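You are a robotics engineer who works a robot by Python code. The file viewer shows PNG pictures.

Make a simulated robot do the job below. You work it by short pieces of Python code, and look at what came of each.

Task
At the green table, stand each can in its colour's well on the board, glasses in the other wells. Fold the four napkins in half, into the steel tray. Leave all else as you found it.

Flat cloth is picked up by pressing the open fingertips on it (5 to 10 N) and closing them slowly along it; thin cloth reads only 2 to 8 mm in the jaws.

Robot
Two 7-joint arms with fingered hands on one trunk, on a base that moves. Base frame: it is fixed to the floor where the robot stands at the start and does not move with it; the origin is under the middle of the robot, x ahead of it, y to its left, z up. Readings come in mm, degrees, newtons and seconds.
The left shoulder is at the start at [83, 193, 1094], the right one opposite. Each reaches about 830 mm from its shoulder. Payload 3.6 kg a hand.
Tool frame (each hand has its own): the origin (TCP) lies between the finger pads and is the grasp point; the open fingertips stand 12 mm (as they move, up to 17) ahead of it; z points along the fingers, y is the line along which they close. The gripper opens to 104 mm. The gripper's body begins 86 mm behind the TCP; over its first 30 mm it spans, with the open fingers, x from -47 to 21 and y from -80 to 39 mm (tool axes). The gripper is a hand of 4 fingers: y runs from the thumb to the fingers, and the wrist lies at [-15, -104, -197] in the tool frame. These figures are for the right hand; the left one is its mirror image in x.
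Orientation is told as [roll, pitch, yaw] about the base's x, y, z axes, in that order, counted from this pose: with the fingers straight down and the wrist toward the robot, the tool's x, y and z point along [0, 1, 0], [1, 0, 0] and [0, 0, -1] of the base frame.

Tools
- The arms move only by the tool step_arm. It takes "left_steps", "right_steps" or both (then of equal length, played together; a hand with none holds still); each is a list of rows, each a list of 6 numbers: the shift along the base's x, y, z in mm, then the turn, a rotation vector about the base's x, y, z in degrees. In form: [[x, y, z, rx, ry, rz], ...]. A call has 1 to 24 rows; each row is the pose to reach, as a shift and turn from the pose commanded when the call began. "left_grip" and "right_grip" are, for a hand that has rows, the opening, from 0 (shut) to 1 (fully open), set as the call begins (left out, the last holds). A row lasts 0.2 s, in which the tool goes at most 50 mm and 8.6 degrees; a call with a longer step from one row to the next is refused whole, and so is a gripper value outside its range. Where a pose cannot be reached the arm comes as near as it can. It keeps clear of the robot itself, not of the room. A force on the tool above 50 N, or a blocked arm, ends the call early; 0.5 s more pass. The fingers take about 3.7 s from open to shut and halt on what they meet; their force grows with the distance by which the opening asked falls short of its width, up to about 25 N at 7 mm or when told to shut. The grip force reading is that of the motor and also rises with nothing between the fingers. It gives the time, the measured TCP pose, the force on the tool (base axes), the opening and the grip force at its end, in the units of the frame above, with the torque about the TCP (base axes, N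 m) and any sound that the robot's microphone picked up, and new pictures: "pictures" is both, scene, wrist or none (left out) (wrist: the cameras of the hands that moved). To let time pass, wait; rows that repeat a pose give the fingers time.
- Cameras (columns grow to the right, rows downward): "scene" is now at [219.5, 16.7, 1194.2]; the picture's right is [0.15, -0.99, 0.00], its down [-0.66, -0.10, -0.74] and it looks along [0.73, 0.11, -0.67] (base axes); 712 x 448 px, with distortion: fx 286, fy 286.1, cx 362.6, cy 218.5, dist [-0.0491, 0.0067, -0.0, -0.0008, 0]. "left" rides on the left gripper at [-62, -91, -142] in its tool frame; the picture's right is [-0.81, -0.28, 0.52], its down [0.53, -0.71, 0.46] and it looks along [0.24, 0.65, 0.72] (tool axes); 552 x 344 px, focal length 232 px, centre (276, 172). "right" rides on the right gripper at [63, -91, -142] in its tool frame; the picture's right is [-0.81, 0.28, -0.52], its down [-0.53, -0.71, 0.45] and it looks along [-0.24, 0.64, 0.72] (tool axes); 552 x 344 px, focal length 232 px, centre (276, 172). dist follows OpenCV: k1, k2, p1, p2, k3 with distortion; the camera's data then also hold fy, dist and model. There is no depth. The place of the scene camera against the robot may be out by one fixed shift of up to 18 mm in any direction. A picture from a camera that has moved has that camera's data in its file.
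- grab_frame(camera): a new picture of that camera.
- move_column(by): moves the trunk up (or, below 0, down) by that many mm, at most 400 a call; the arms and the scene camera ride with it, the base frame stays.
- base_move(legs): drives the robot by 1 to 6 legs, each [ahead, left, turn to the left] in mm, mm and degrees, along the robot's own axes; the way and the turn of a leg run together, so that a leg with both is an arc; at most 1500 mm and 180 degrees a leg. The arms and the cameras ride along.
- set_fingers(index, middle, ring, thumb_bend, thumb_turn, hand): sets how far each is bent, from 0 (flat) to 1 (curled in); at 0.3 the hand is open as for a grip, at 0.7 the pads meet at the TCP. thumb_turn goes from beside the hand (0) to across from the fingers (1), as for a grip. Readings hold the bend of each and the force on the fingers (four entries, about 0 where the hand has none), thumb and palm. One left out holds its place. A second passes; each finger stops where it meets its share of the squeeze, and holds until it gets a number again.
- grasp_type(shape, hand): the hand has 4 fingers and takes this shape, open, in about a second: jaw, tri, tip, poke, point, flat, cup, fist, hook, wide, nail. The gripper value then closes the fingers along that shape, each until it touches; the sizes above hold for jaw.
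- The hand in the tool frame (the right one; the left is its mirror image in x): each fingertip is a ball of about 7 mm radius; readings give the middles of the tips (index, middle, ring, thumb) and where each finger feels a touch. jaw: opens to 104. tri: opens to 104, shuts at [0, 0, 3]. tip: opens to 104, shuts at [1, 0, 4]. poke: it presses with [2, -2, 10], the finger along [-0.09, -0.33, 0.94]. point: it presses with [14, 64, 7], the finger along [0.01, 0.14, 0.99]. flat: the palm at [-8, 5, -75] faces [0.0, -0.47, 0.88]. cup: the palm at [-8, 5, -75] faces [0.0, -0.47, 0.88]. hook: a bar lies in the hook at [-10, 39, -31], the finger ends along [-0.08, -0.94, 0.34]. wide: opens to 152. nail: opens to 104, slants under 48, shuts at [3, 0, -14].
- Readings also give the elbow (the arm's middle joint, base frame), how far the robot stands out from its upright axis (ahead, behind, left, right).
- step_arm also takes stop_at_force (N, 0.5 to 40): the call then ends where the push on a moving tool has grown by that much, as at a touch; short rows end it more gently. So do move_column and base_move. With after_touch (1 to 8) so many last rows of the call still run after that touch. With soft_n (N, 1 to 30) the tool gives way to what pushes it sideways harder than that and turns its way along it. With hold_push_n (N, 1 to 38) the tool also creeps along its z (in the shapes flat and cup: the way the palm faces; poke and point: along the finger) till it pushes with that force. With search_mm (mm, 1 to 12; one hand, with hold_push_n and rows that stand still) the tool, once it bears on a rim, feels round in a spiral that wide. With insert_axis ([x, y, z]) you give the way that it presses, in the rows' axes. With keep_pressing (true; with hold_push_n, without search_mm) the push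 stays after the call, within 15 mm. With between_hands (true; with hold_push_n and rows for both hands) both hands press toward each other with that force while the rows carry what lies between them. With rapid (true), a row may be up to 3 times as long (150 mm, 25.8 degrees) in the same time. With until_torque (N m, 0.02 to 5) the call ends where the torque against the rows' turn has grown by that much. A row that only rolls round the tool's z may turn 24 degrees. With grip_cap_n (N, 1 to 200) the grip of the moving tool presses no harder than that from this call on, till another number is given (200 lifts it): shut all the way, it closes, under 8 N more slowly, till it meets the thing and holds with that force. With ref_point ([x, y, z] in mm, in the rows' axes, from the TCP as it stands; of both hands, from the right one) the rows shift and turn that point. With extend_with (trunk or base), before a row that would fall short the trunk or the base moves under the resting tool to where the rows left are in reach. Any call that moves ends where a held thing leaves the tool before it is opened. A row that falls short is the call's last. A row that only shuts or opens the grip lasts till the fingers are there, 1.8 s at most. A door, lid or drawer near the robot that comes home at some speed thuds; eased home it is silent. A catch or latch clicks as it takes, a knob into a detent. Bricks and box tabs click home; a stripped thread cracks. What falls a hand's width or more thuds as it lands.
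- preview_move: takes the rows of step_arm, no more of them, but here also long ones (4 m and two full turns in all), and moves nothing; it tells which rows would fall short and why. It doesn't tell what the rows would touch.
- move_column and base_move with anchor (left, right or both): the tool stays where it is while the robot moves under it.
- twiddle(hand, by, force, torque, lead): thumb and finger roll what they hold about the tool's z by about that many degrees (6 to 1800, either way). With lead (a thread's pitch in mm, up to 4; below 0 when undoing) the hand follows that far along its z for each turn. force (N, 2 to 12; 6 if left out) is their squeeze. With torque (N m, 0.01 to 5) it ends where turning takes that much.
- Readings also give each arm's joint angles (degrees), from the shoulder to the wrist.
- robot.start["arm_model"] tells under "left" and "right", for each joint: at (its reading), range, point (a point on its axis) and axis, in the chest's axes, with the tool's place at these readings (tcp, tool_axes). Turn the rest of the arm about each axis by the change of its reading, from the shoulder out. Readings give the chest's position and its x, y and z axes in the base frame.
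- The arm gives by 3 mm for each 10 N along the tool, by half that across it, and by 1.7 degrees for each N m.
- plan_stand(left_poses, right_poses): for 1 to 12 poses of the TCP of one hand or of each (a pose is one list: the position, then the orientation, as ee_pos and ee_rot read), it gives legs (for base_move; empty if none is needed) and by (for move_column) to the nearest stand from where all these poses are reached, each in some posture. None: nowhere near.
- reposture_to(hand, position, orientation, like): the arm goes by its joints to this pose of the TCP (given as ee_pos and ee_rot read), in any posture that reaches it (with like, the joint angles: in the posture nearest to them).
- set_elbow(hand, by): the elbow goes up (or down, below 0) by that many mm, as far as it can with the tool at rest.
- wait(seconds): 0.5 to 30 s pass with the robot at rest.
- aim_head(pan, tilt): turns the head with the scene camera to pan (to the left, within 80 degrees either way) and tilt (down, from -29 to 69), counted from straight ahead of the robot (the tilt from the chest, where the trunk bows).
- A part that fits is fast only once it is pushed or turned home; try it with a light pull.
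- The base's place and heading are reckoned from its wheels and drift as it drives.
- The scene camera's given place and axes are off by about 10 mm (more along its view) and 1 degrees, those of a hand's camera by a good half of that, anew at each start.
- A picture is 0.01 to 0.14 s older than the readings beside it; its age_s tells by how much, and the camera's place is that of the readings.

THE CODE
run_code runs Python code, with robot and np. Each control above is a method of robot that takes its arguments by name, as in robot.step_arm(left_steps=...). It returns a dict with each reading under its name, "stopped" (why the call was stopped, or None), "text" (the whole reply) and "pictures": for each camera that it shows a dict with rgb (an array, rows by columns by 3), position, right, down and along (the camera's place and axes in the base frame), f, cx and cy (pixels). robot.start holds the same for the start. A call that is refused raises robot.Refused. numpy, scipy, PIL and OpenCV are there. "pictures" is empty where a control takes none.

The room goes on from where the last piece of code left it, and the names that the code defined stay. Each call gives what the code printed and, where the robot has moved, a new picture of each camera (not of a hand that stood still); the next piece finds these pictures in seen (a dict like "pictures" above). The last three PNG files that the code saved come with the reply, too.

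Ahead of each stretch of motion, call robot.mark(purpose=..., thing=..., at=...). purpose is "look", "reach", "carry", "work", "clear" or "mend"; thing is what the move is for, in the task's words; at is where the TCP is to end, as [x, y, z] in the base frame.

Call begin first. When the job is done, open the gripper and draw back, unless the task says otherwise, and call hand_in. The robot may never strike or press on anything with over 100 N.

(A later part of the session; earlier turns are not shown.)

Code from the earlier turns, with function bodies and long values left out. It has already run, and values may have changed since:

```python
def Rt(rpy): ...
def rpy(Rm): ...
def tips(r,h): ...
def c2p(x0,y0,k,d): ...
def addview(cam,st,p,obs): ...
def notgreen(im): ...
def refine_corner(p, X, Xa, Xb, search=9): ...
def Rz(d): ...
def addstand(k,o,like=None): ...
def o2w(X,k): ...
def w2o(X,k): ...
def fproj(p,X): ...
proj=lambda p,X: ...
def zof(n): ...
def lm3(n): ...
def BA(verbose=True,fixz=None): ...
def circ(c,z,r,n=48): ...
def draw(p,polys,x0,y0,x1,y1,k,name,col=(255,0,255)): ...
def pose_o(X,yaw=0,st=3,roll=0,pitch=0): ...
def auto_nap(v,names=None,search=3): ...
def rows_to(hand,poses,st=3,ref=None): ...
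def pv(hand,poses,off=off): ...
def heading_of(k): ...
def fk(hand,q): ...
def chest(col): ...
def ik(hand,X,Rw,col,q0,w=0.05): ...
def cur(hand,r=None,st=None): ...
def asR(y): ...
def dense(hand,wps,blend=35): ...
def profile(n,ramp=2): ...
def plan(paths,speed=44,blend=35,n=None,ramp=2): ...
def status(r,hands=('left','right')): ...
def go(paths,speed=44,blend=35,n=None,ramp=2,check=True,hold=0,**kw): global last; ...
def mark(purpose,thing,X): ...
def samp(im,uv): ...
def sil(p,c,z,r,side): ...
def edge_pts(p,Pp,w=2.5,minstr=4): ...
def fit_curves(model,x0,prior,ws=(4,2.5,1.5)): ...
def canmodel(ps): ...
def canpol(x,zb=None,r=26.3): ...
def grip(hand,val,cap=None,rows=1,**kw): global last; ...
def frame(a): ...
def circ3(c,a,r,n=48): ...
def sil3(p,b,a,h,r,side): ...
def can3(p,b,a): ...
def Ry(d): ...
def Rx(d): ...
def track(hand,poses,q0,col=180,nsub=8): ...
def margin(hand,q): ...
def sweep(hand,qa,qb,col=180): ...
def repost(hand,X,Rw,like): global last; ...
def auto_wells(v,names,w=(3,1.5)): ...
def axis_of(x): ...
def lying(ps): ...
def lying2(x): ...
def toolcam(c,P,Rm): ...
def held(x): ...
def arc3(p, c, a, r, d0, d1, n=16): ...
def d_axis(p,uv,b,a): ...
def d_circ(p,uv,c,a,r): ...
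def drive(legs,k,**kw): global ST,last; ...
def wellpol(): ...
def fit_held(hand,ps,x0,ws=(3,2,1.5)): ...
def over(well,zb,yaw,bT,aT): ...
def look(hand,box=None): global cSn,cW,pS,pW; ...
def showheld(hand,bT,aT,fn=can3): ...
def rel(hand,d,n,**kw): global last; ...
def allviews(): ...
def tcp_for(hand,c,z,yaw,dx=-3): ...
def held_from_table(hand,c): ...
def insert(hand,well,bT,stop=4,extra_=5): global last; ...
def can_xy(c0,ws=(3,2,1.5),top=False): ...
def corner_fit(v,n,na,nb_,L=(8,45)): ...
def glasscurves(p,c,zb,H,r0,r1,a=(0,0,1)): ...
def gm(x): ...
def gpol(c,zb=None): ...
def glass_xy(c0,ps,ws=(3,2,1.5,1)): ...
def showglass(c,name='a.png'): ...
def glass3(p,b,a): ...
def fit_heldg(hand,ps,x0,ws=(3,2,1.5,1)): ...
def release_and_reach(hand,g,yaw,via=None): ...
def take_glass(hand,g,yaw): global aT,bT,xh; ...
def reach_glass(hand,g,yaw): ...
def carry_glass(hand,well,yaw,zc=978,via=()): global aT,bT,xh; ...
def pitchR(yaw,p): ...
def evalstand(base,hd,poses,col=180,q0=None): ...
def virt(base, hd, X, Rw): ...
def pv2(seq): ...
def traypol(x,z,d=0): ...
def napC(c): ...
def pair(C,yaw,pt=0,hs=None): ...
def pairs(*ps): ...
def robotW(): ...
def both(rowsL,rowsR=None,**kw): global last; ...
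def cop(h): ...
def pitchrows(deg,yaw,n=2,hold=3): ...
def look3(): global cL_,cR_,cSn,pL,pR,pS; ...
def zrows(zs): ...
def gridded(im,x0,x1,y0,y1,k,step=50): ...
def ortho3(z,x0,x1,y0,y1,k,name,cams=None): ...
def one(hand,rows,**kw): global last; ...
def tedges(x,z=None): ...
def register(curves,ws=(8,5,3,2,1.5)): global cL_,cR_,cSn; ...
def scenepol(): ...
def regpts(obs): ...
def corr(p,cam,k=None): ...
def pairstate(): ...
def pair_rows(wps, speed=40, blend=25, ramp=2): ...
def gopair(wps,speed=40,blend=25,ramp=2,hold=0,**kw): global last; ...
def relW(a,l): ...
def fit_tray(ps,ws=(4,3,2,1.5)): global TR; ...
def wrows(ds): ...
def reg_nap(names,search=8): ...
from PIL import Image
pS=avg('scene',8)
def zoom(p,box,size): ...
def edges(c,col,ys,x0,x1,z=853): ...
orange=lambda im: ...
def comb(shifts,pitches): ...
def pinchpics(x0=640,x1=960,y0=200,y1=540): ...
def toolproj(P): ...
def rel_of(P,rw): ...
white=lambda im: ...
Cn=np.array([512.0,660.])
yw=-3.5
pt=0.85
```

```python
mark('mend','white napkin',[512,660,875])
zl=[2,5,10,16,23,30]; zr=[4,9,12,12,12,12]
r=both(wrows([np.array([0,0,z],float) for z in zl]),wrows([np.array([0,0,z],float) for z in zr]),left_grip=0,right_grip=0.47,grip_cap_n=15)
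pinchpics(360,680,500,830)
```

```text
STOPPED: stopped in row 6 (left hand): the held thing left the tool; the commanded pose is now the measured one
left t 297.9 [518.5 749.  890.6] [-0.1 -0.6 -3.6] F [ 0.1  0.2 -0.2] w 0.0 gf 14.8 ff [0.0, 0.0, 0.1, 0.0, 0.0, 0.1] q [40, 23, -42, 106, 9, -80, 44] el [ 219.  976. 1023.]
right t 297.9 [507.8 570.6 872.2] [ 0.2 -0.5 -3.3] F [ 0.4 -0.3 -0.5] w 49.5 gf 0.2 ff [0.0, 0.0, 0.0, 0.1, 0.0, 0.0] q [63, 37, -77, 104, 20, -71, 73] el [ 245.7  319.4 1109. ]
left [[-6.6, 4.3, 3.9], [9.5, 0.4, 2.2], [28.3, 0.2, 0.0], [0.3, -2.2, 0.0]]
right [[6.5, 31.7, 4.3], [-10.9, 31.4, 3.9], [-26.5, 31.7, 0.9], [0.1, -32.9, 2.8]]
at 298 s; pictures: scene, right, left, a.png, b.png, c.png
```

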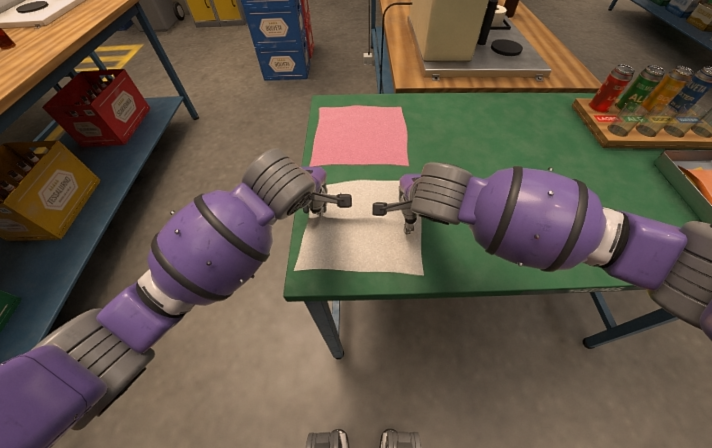

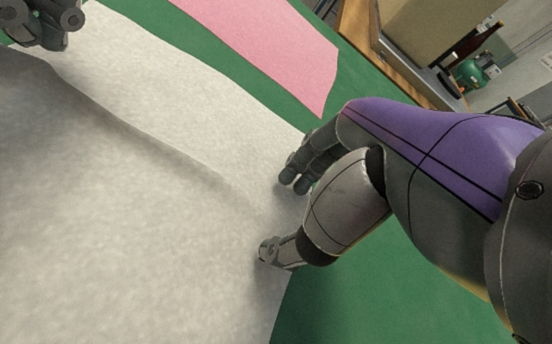

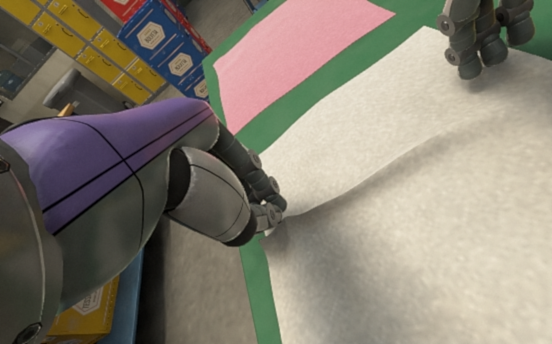

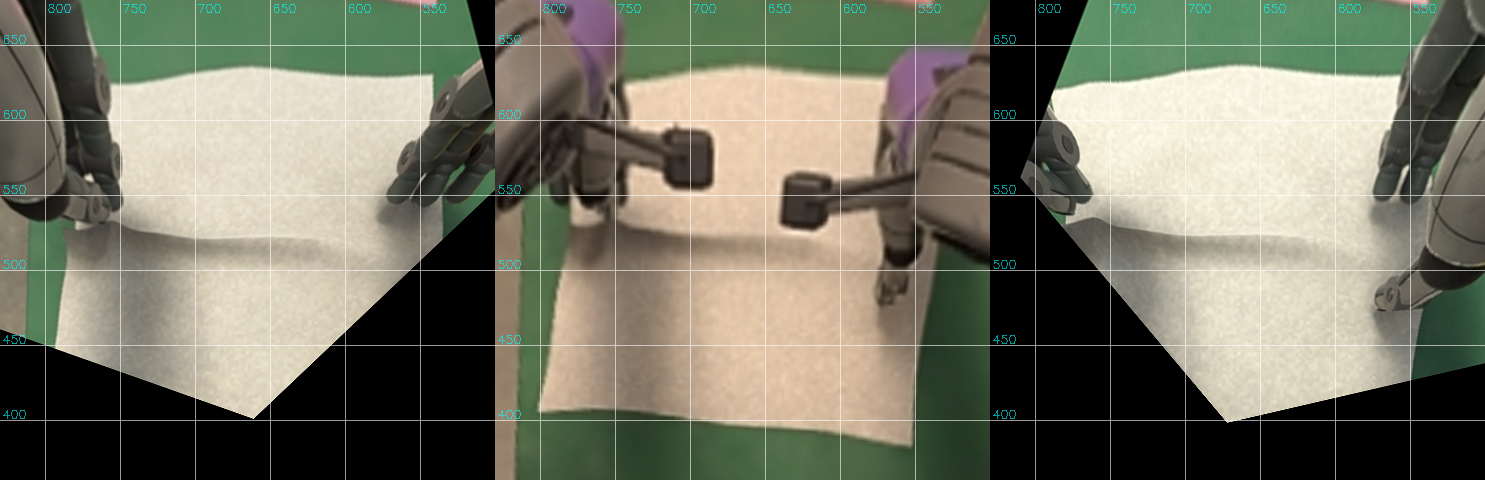

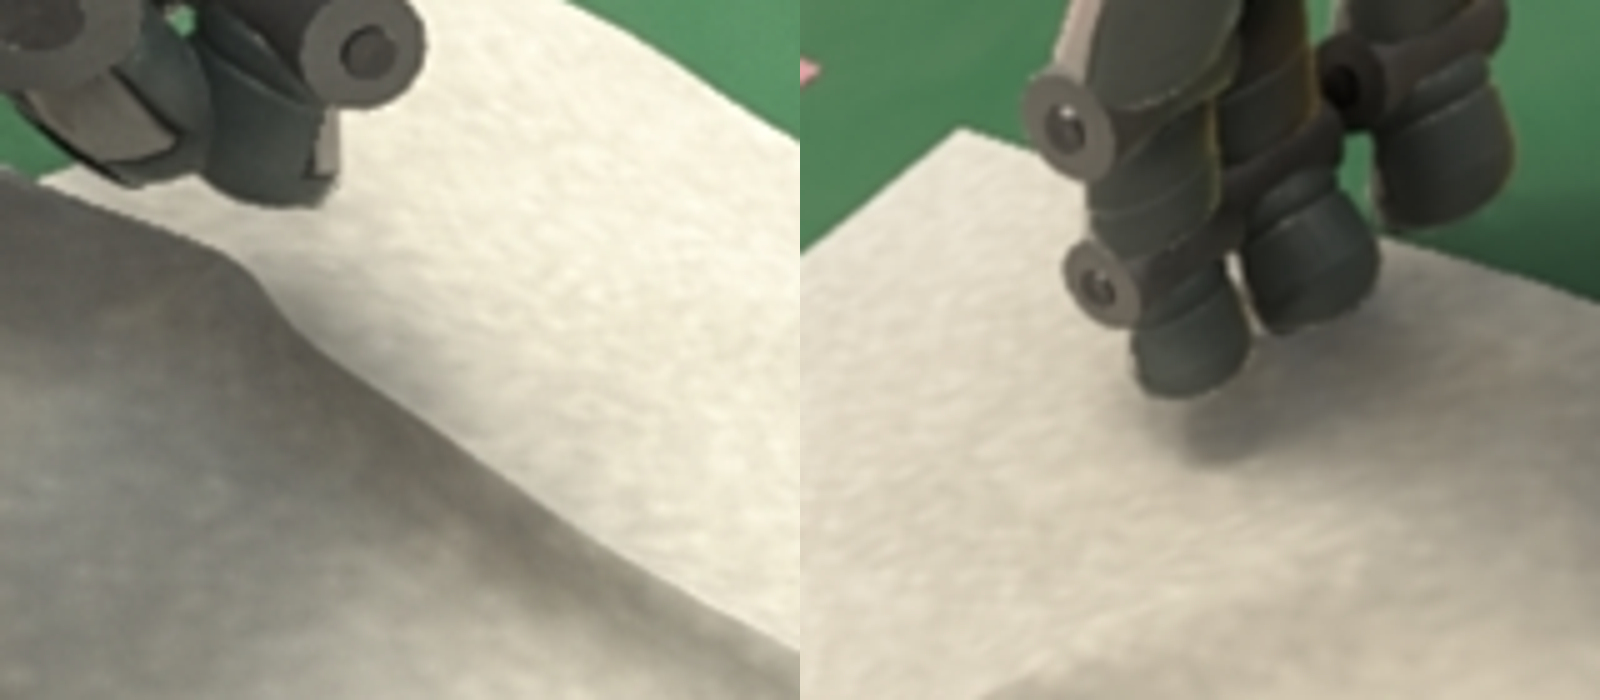

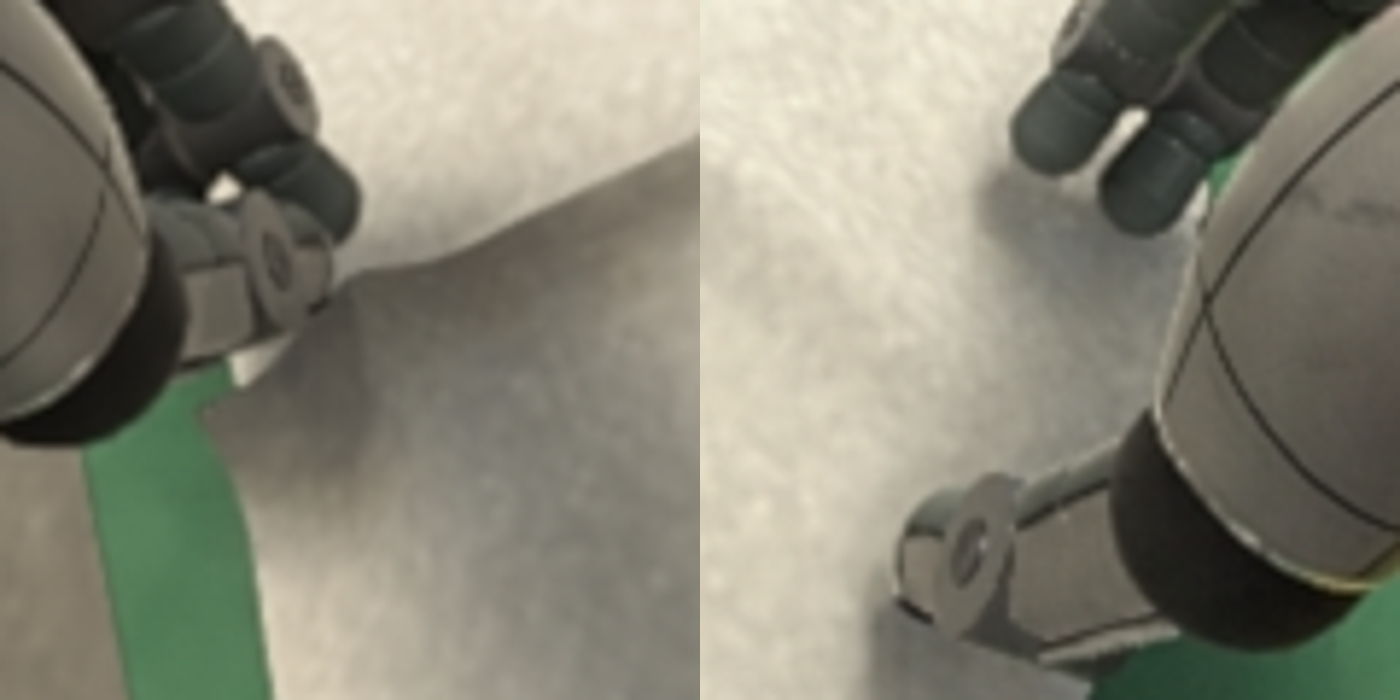

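```python
pt=0.35; Rp=pitchR(yw,pt)
paths={'left':[(np.array([517.5,749,890.]),Rp),(np.array([517.5,749,885.]),Rp),(np.array([517.5,749,867.]),Rp)],
       'right':[(np.array([508.3,571.5,872.]),Rp),(np.array([508.3,571.5,871.]),Rp),(np.array([508.3,571.5,867.]),Rp)]}
r=go(paths,n=7,blend=2,left_grip=0.47,right_grip=0.53,grip_cap_n=25)
mark('work','white napkin',[512,660,862])
r=both([[0]*6]*5,hold_push_n=8)
for h in ('left','right'): print(h,cop(h))
```

```text
left t 299.8 [518.  749.1 867.4] [-0.1 -0.5 -3.6] F [ 0.1 -0.1 -0.1] w 48.8 gf 0.1 ff [0.0, 0.0, 0.0, 0.0, 0.0, 0.0] q [38, 23, -43, 103, 7, -77, 45] el [ 211.2  974.  1018. ]
right t 299.8 [508.4 571.5 866.6] [ 0.1 -0.5 -3.3] F [ 0.3 -0.1 -0.3] w 53.8 gf 0.0 ff [0.1, 0.0, 0.1, 0.1, 0.0, 0.0] q [63, 36, -77, 103, 19, -71, 73] el [ 246.3  321.3 1106. ]
left t 301.2 [518.1 748.8 862.6] [-0.1 -0.5 -3.5] F [ 0.6  0.3 10.1] w 48.8 gf 0.1 ff [0.0, 0.1, 0.0, 0.1, 2.8, 0.0] q [38, 22, -43, 102, 7, -76, 45] el [ 210.6  972.1 1017. ]
right t 301.2 [509.  571.9 862.9] [ 0.2 -0.4 -3.3] F [-0.3 -1.3 10.2] w 55.1 gf 0.1 ff [0.0, 0.1, 0.1, 0.0, 0.0, 0.0] q [62, 36, -77, 102, 19, -70, 73] el [ 245.8  323.5 1104. ]
  | left_touch: [-, -, -, [-2.2, -36.4, 12.5]]
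left [[-5.2, 31.9, 3.9], [10.4, 31.3, 4.5], [27.5, 32.4, 0.1], [-0.2, -32.3, 3.2]]
right [[5.7, 33.7, 4.7], [-11.2, 34.2, 4.0], [-28.4, 34.7, 1.8], [0.2, -36.4, 2.5]]
left ('Fz 10.1', 'cop y -32 x 1')
right ('Fz 10.2', 'cop y -19 x -0')
at 301 s; pictures: scene, right, left
```

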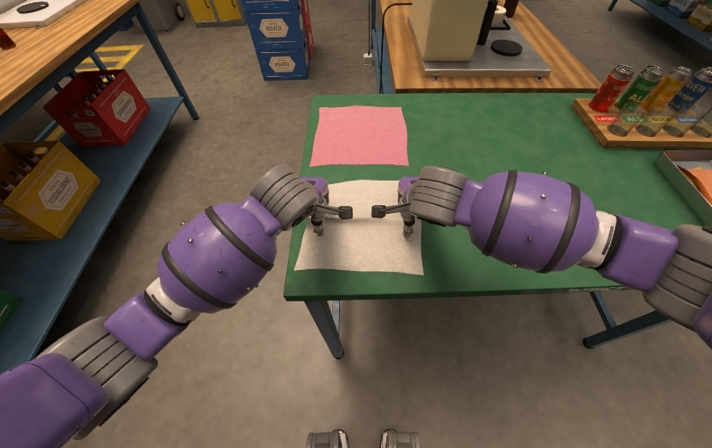

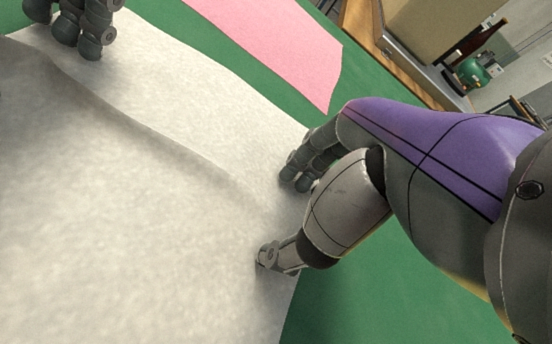

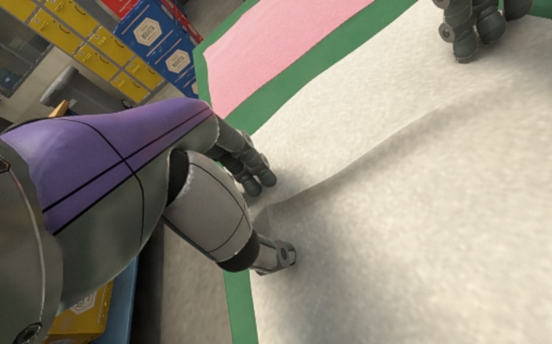

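```python
r=both(pitchrows(-0.25,yw,n=1,hold=6),pitchrows(-0.05,yw,n=1,hold=6),hold_push_n=9,left_grip=0.22,right_grip=0.22,grip_cap_n=25)
for h in ('left','right'): print(h,cop(h))
pinchpics(360,680,500,830)
```

```text
STOPPED: stopped in row 7 (left hand): the held thing left the tool; the commanded pose is now the measured one
left t 303.4 [519.5 748.2 862.8] [-0.3 -0.5 -3.5] F [-0.1 -0.2  3.9] w 25.7 gf 0.1 ff [0.0, 0.1, 0.0, 0.0, 1.6, 0.0] q [38, 22, -43, 102, 7, -76, 45] el [ 210.6  972.1 1017. ]
right t 303.4 [510.7 571.4 862.3] [ 0.3 -1.2 -3.4] F [-0.2 -0.4  3.5] w 10.2 gf 3.3 ff [0.0, 0.0, 0.0, 0.0, 0.1, 0.0] q [62, 36, -77, 103, 18, -70, 73] el [ 244.6  322.8 1103. ]
  | left_touch: [-, -, -, [-2.7, -25.7, 12.3]]
left [[-6.6, 21.9, 3.5], [10.6, 22.2, 3.9], [27.8, 19.1, 0.2], [0.5, -21.3, 2.7]]
right [[6.4, 7.9, 3.0], [-10.6, 11.5, 2.9], [-27.3, 7.0, 1.4], [0.1, -9.5, 1.3]]
left ('Fz 3.9', 'cop y -4 x -9')
right ('Fz 3.5', 'cop y -7 x 8')
at 305 s; pictures: scene, right, left, a.png, b.png, c.png
```

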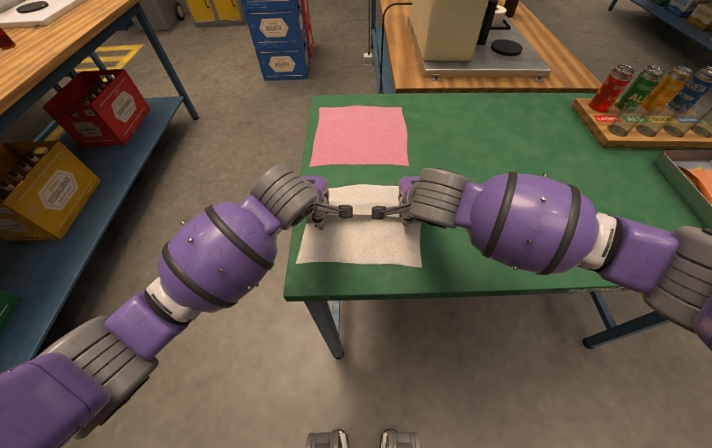

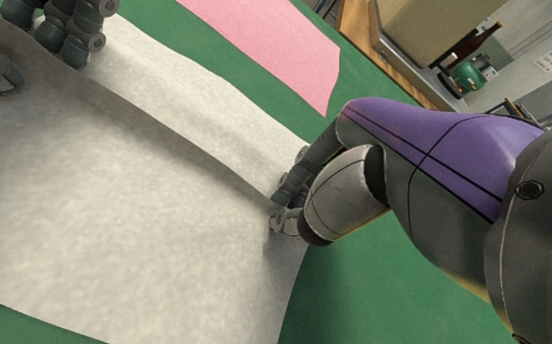

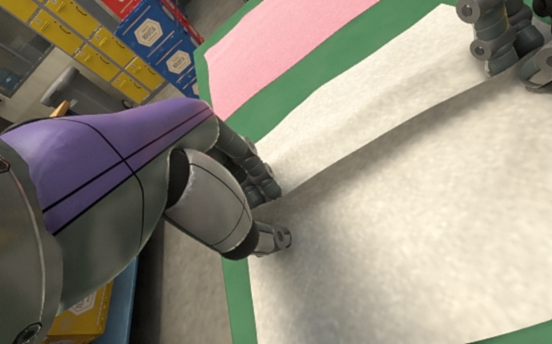

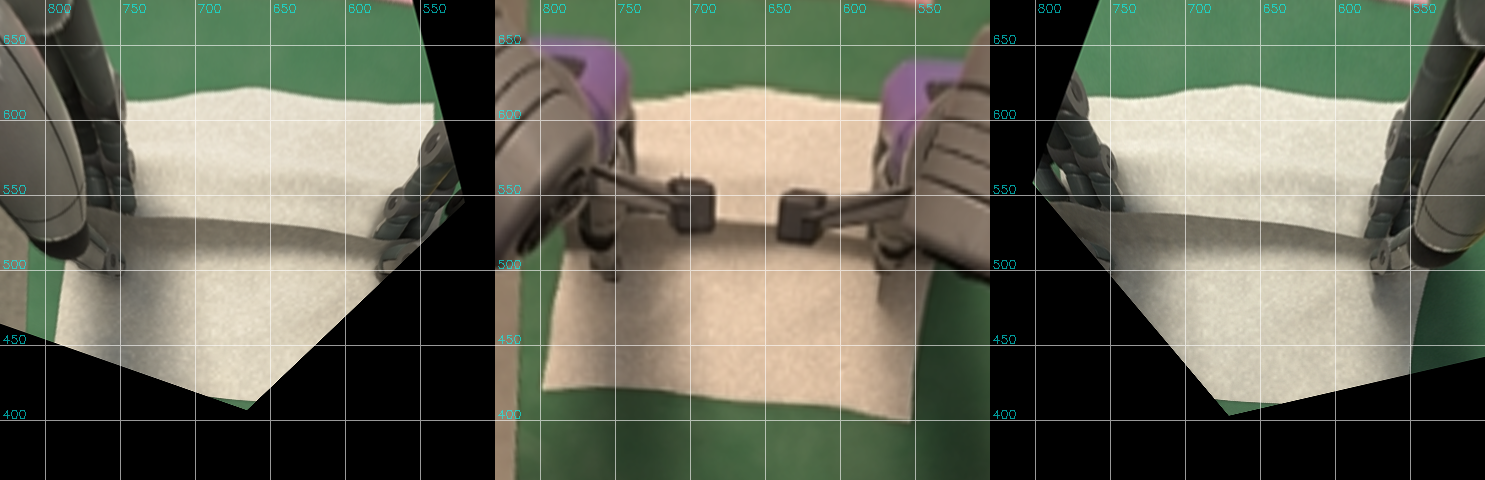

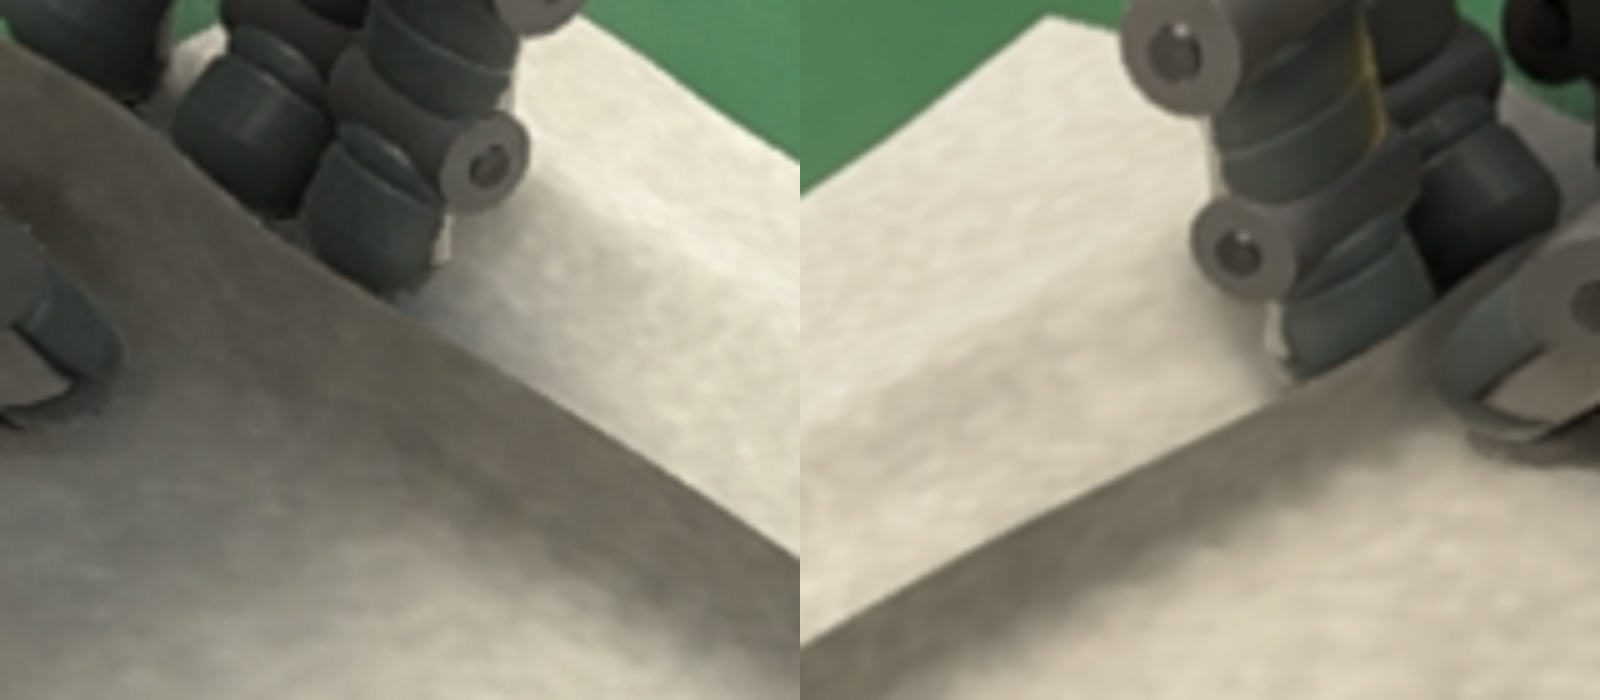

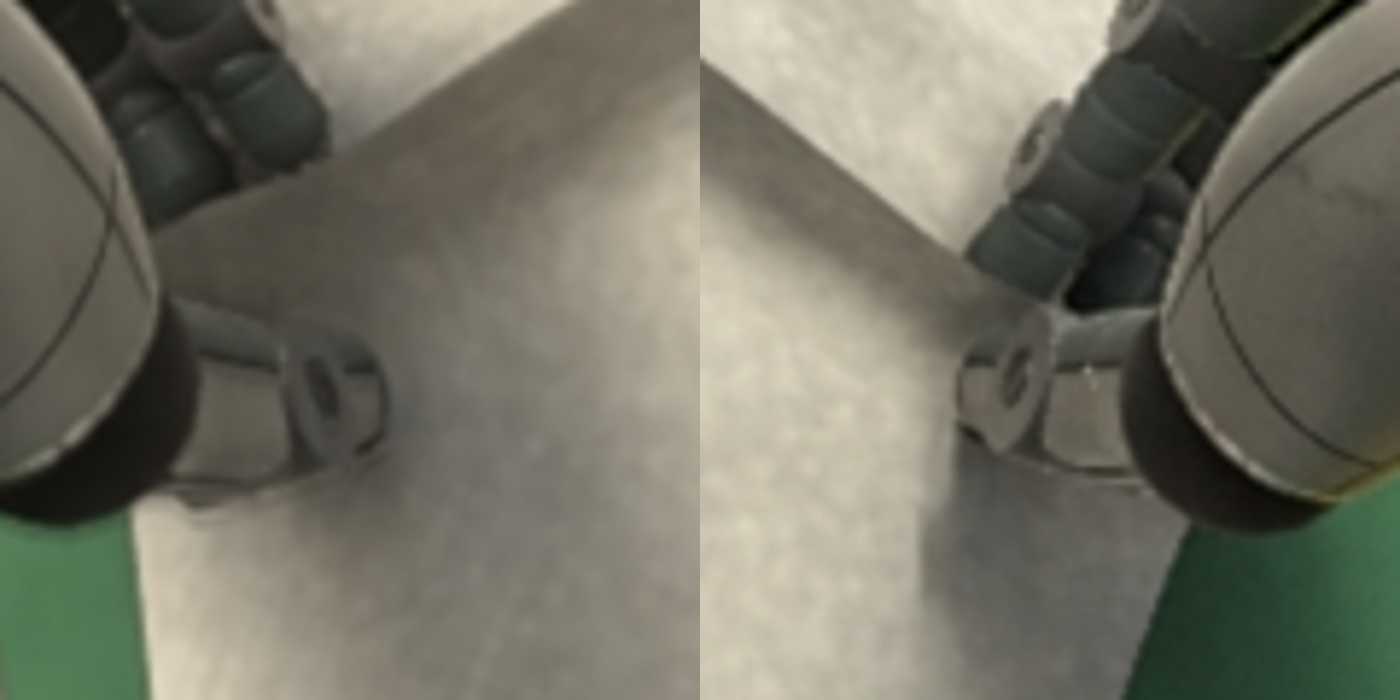

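```python
r=both([[0]*6]*7,hold_push_n=6,left_grip=0,right_grip=0,grip_cap_n=14)
pinchpics(360,680,500,830)
```

```text
left t 307.6 [518.7 748.1 863.9] [-0.4 -0.5 -3.5] F [-1.4 -0.6  6. ] w 0.0 gf 13.9 ff [0.0, 0.0, 0.0, 0.1, 0.9, 0.0] q [38, 22, -42, 102, 7, -76, 45] el [ 210.6  972.1 1017. ]
right t 307.6 [510.6 571.  862.3] [ 0.3 -1.4 -3.4] F [-1.2 -1.5  6.4] w 4.0 gf 14.2 ff [0.3, 0.0, 0.0, 0.1, 0.1, 0.0] q [62, 36, -77, 102, 18, -70, 73] el [ 243.6  323.1 1103. ]
  | left_touch: [-, -, -, [-2.7, -16.0, 13.9]]
left [[-5.9, 1.7, 4.3], [11.4, 0.1, 3.4], [28.1, 0.1, 1.1], [-0.3, -11.4, 5.5]]
right [[5.8, 5.8, 2.2], [-11.9, 5.4, 2.8], [-26.0, 2.0, 1.7], [0.3, -7.1, 2.4]]
at 308 s; pictures: scene, left, a.png, b.png, c.png
```

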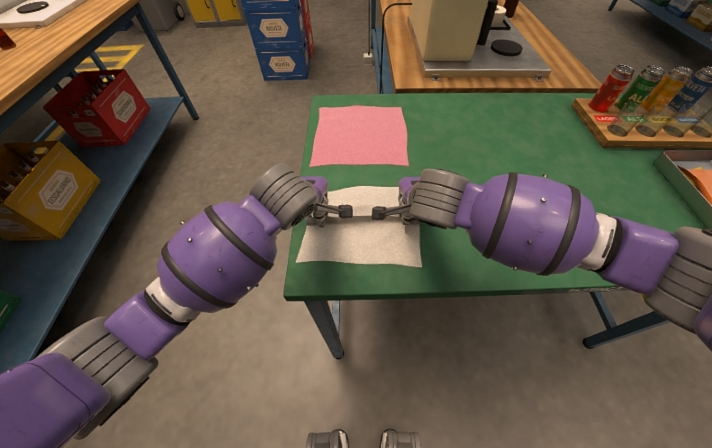

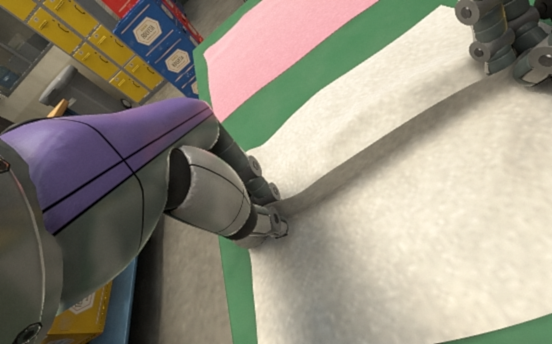

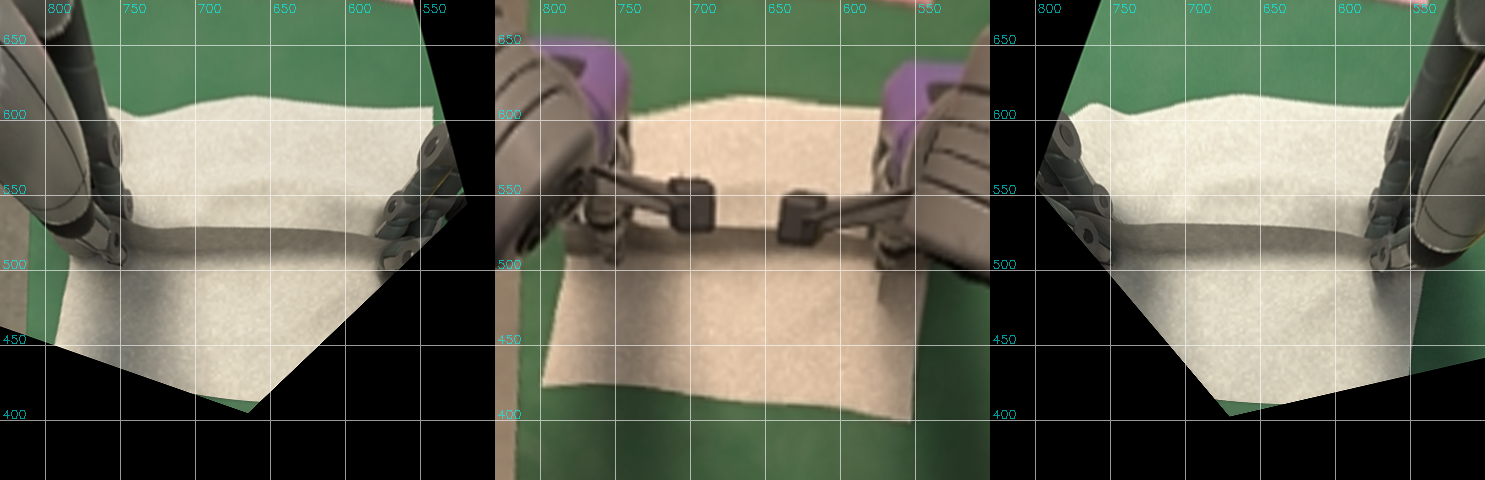

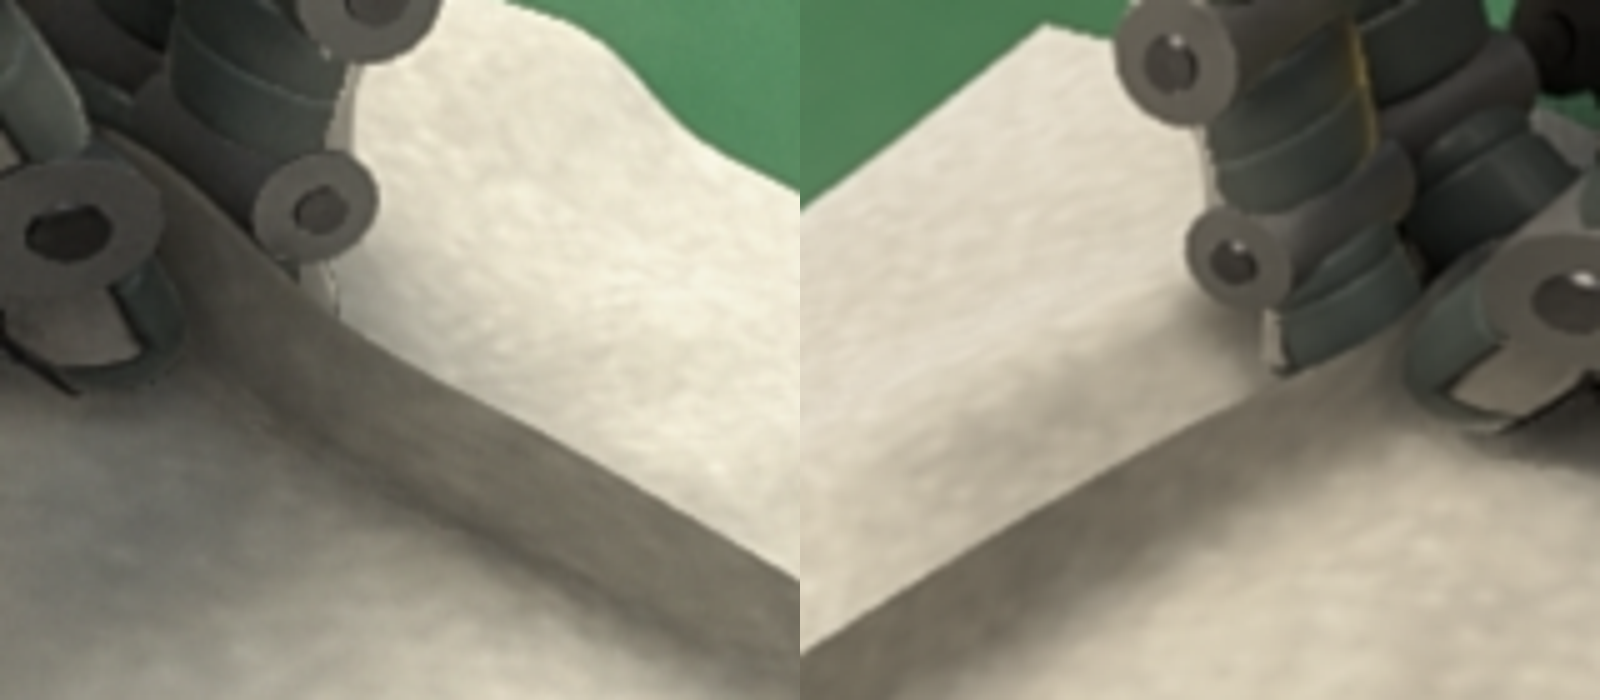

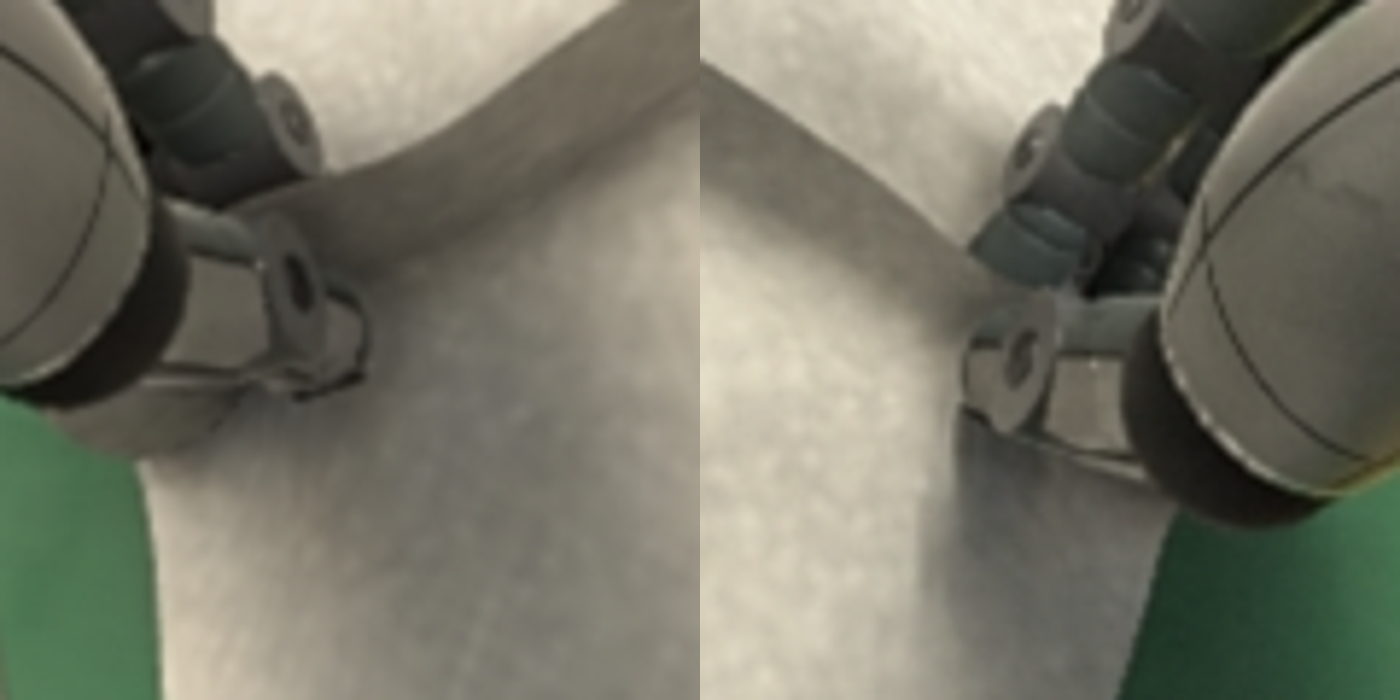

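```python
mark('carry','white napkin',[514,660,912])
zs=[3,7,13,21,31,42,50]
r=both(wrows([np.array([0,0,z],float) for z in zs]))
pinchpics(360,680,500,830)
```

```text
left t 309.4 [519.3 748.4 910.8] [-0.3 -0.5 -3.5] F [-0.  -0.4 -0.1] w 0.0 gf 13.5 ff [0.0, 0.0, 0.1, 0.0, 0.1, 0.0] q [41, 22, -41, 108, 10, -84, 43] el [ 224.2  972.6 1025. ]
right t 309.4 [510.9 571.5 910. ] [ 0.2 -1.1 -3.4] F [ 0.   0.5 -0.5] w 1.7 gf 13.7 ff [0.0, 0.1, 0.1, 0.1, 0.0, 0.1] q [65, 38, -74, 108, 22, -76, 71] el [ 251.   315.9 1118. ]
left [[-5.9, 1.7, 4.3], [11.4, 0.1, 3.4], [28.1, 0.1, 1.1], [-0.3, -11.4, 5.5]]
right [[5.8, 6.3, 4.0], [-11.9, 5.4, 2.8], [-26.0, 2.0, 1.7], [-0.1, -6.7, 1.7]]
at 310 s; pictures: scene, right, left, a.png, b.png, c.png
```

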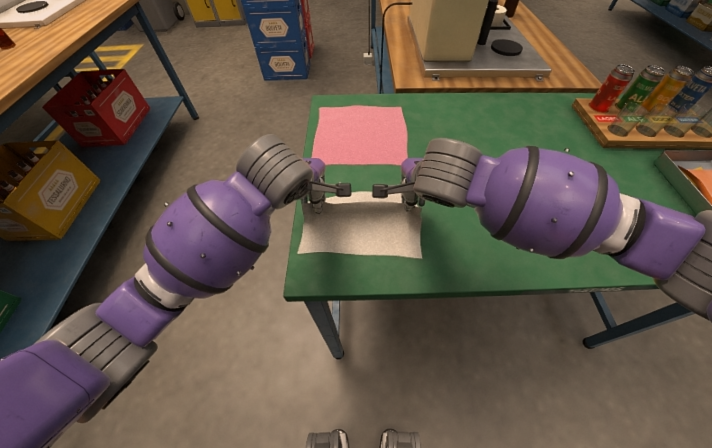

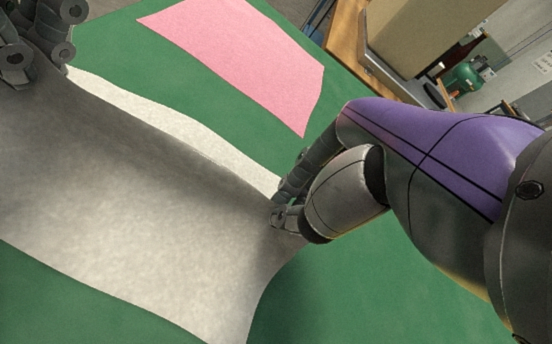

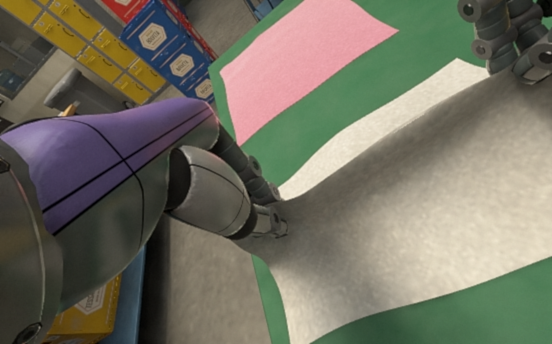

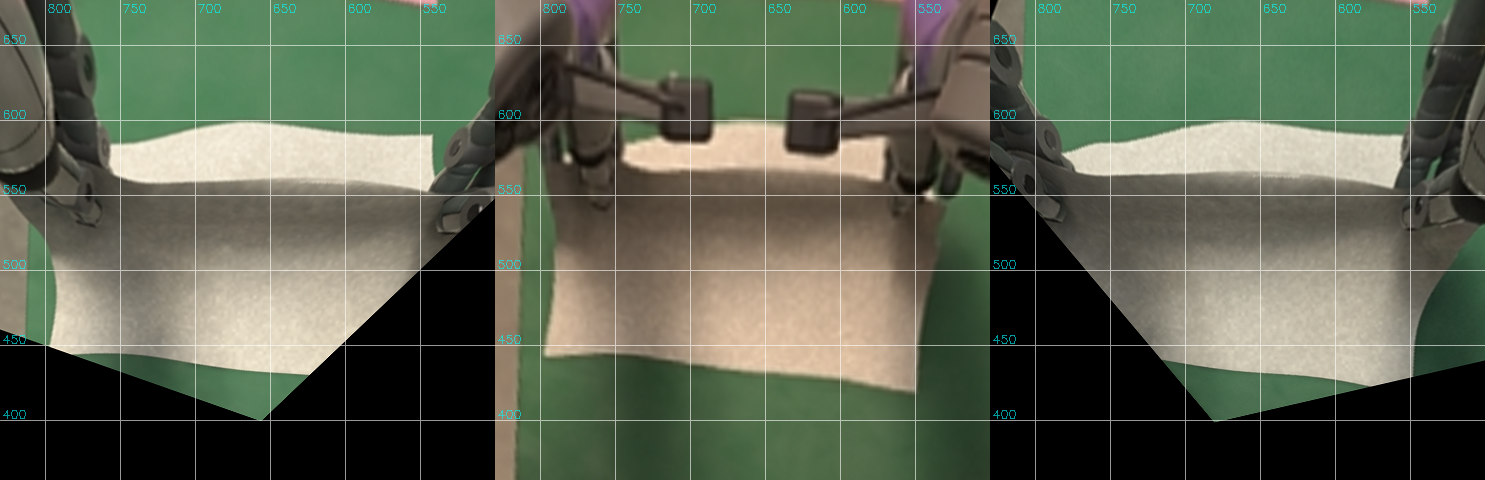

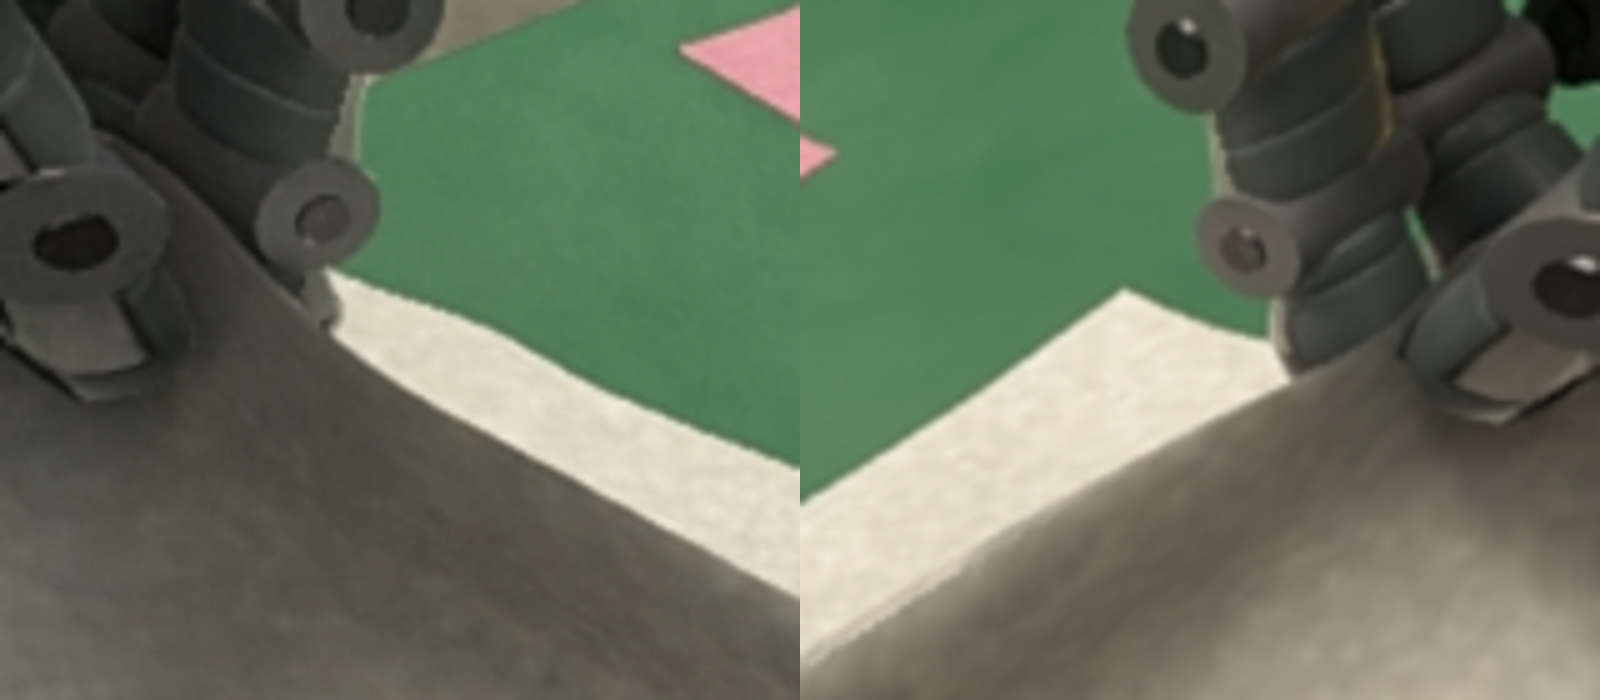

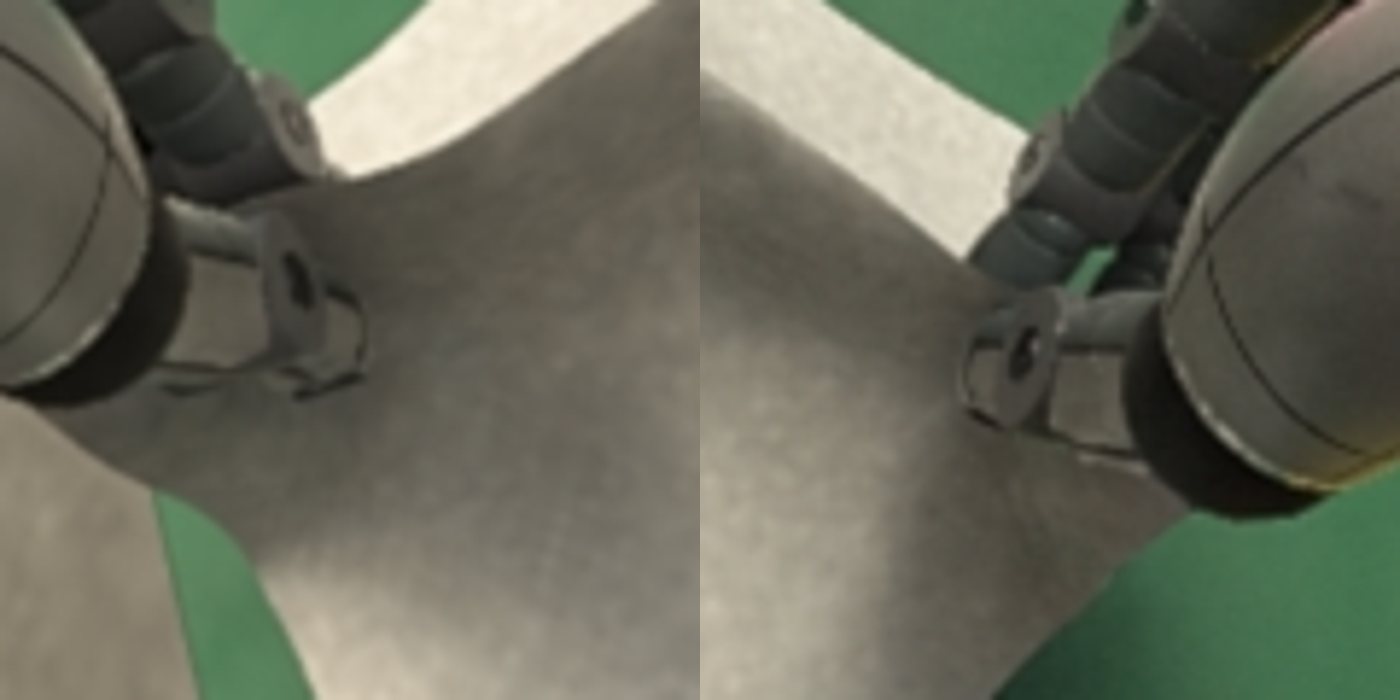

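```python
ps=pairstate(); print(ps); hs=ps[6]
c=relW(520,0); print(c)
mark('carry','white napkin',[c[0],c[1],1022])
r=gopair([[516,660,975,ps[3],0.5,0,hs],[c[0],c[1],1022,-3,0,0,hs]],speed=26,blend=25)
look3()
Image.fromarray(zoom(pS,(260,100,460,260),(1200,960))).save('a.png')
```

```text
[515.1 659.9 910.4  -2.7   0.8   0.4  88.6]
[547.5 661.8]
left t 311.4 [ 552.   750.8 1022. ] [ 0.2  0.  -3. ] F [ 0.1 -0.8 -0.4] w 0.0 gf 14.0 ff [0.0, 0.1, 0.0, 0.0, 0.0, 0.0] q [55, 19, -36, 108, 18, -99, 40] el [ 286.2  956.5 1068. ]
right t 311.4 [ 542.6  573.4 1022.2] [ 0.3 -0.3 -2.8] F [ 0.1  0.4 -0.2] w 1.7 gf 14.4 ff [0.1, 0.0, 0.1, 0.1, 0.1, 0.0] q [77, 36, -67, 109, 37, -86, 64] el [ 286.5  320.6 1167. ]
pair [ 547.3  662.1 1022.1   -3.     0.1   -0.1   88.8]
at 312 s; pictures: scene, right, left, a.png
```

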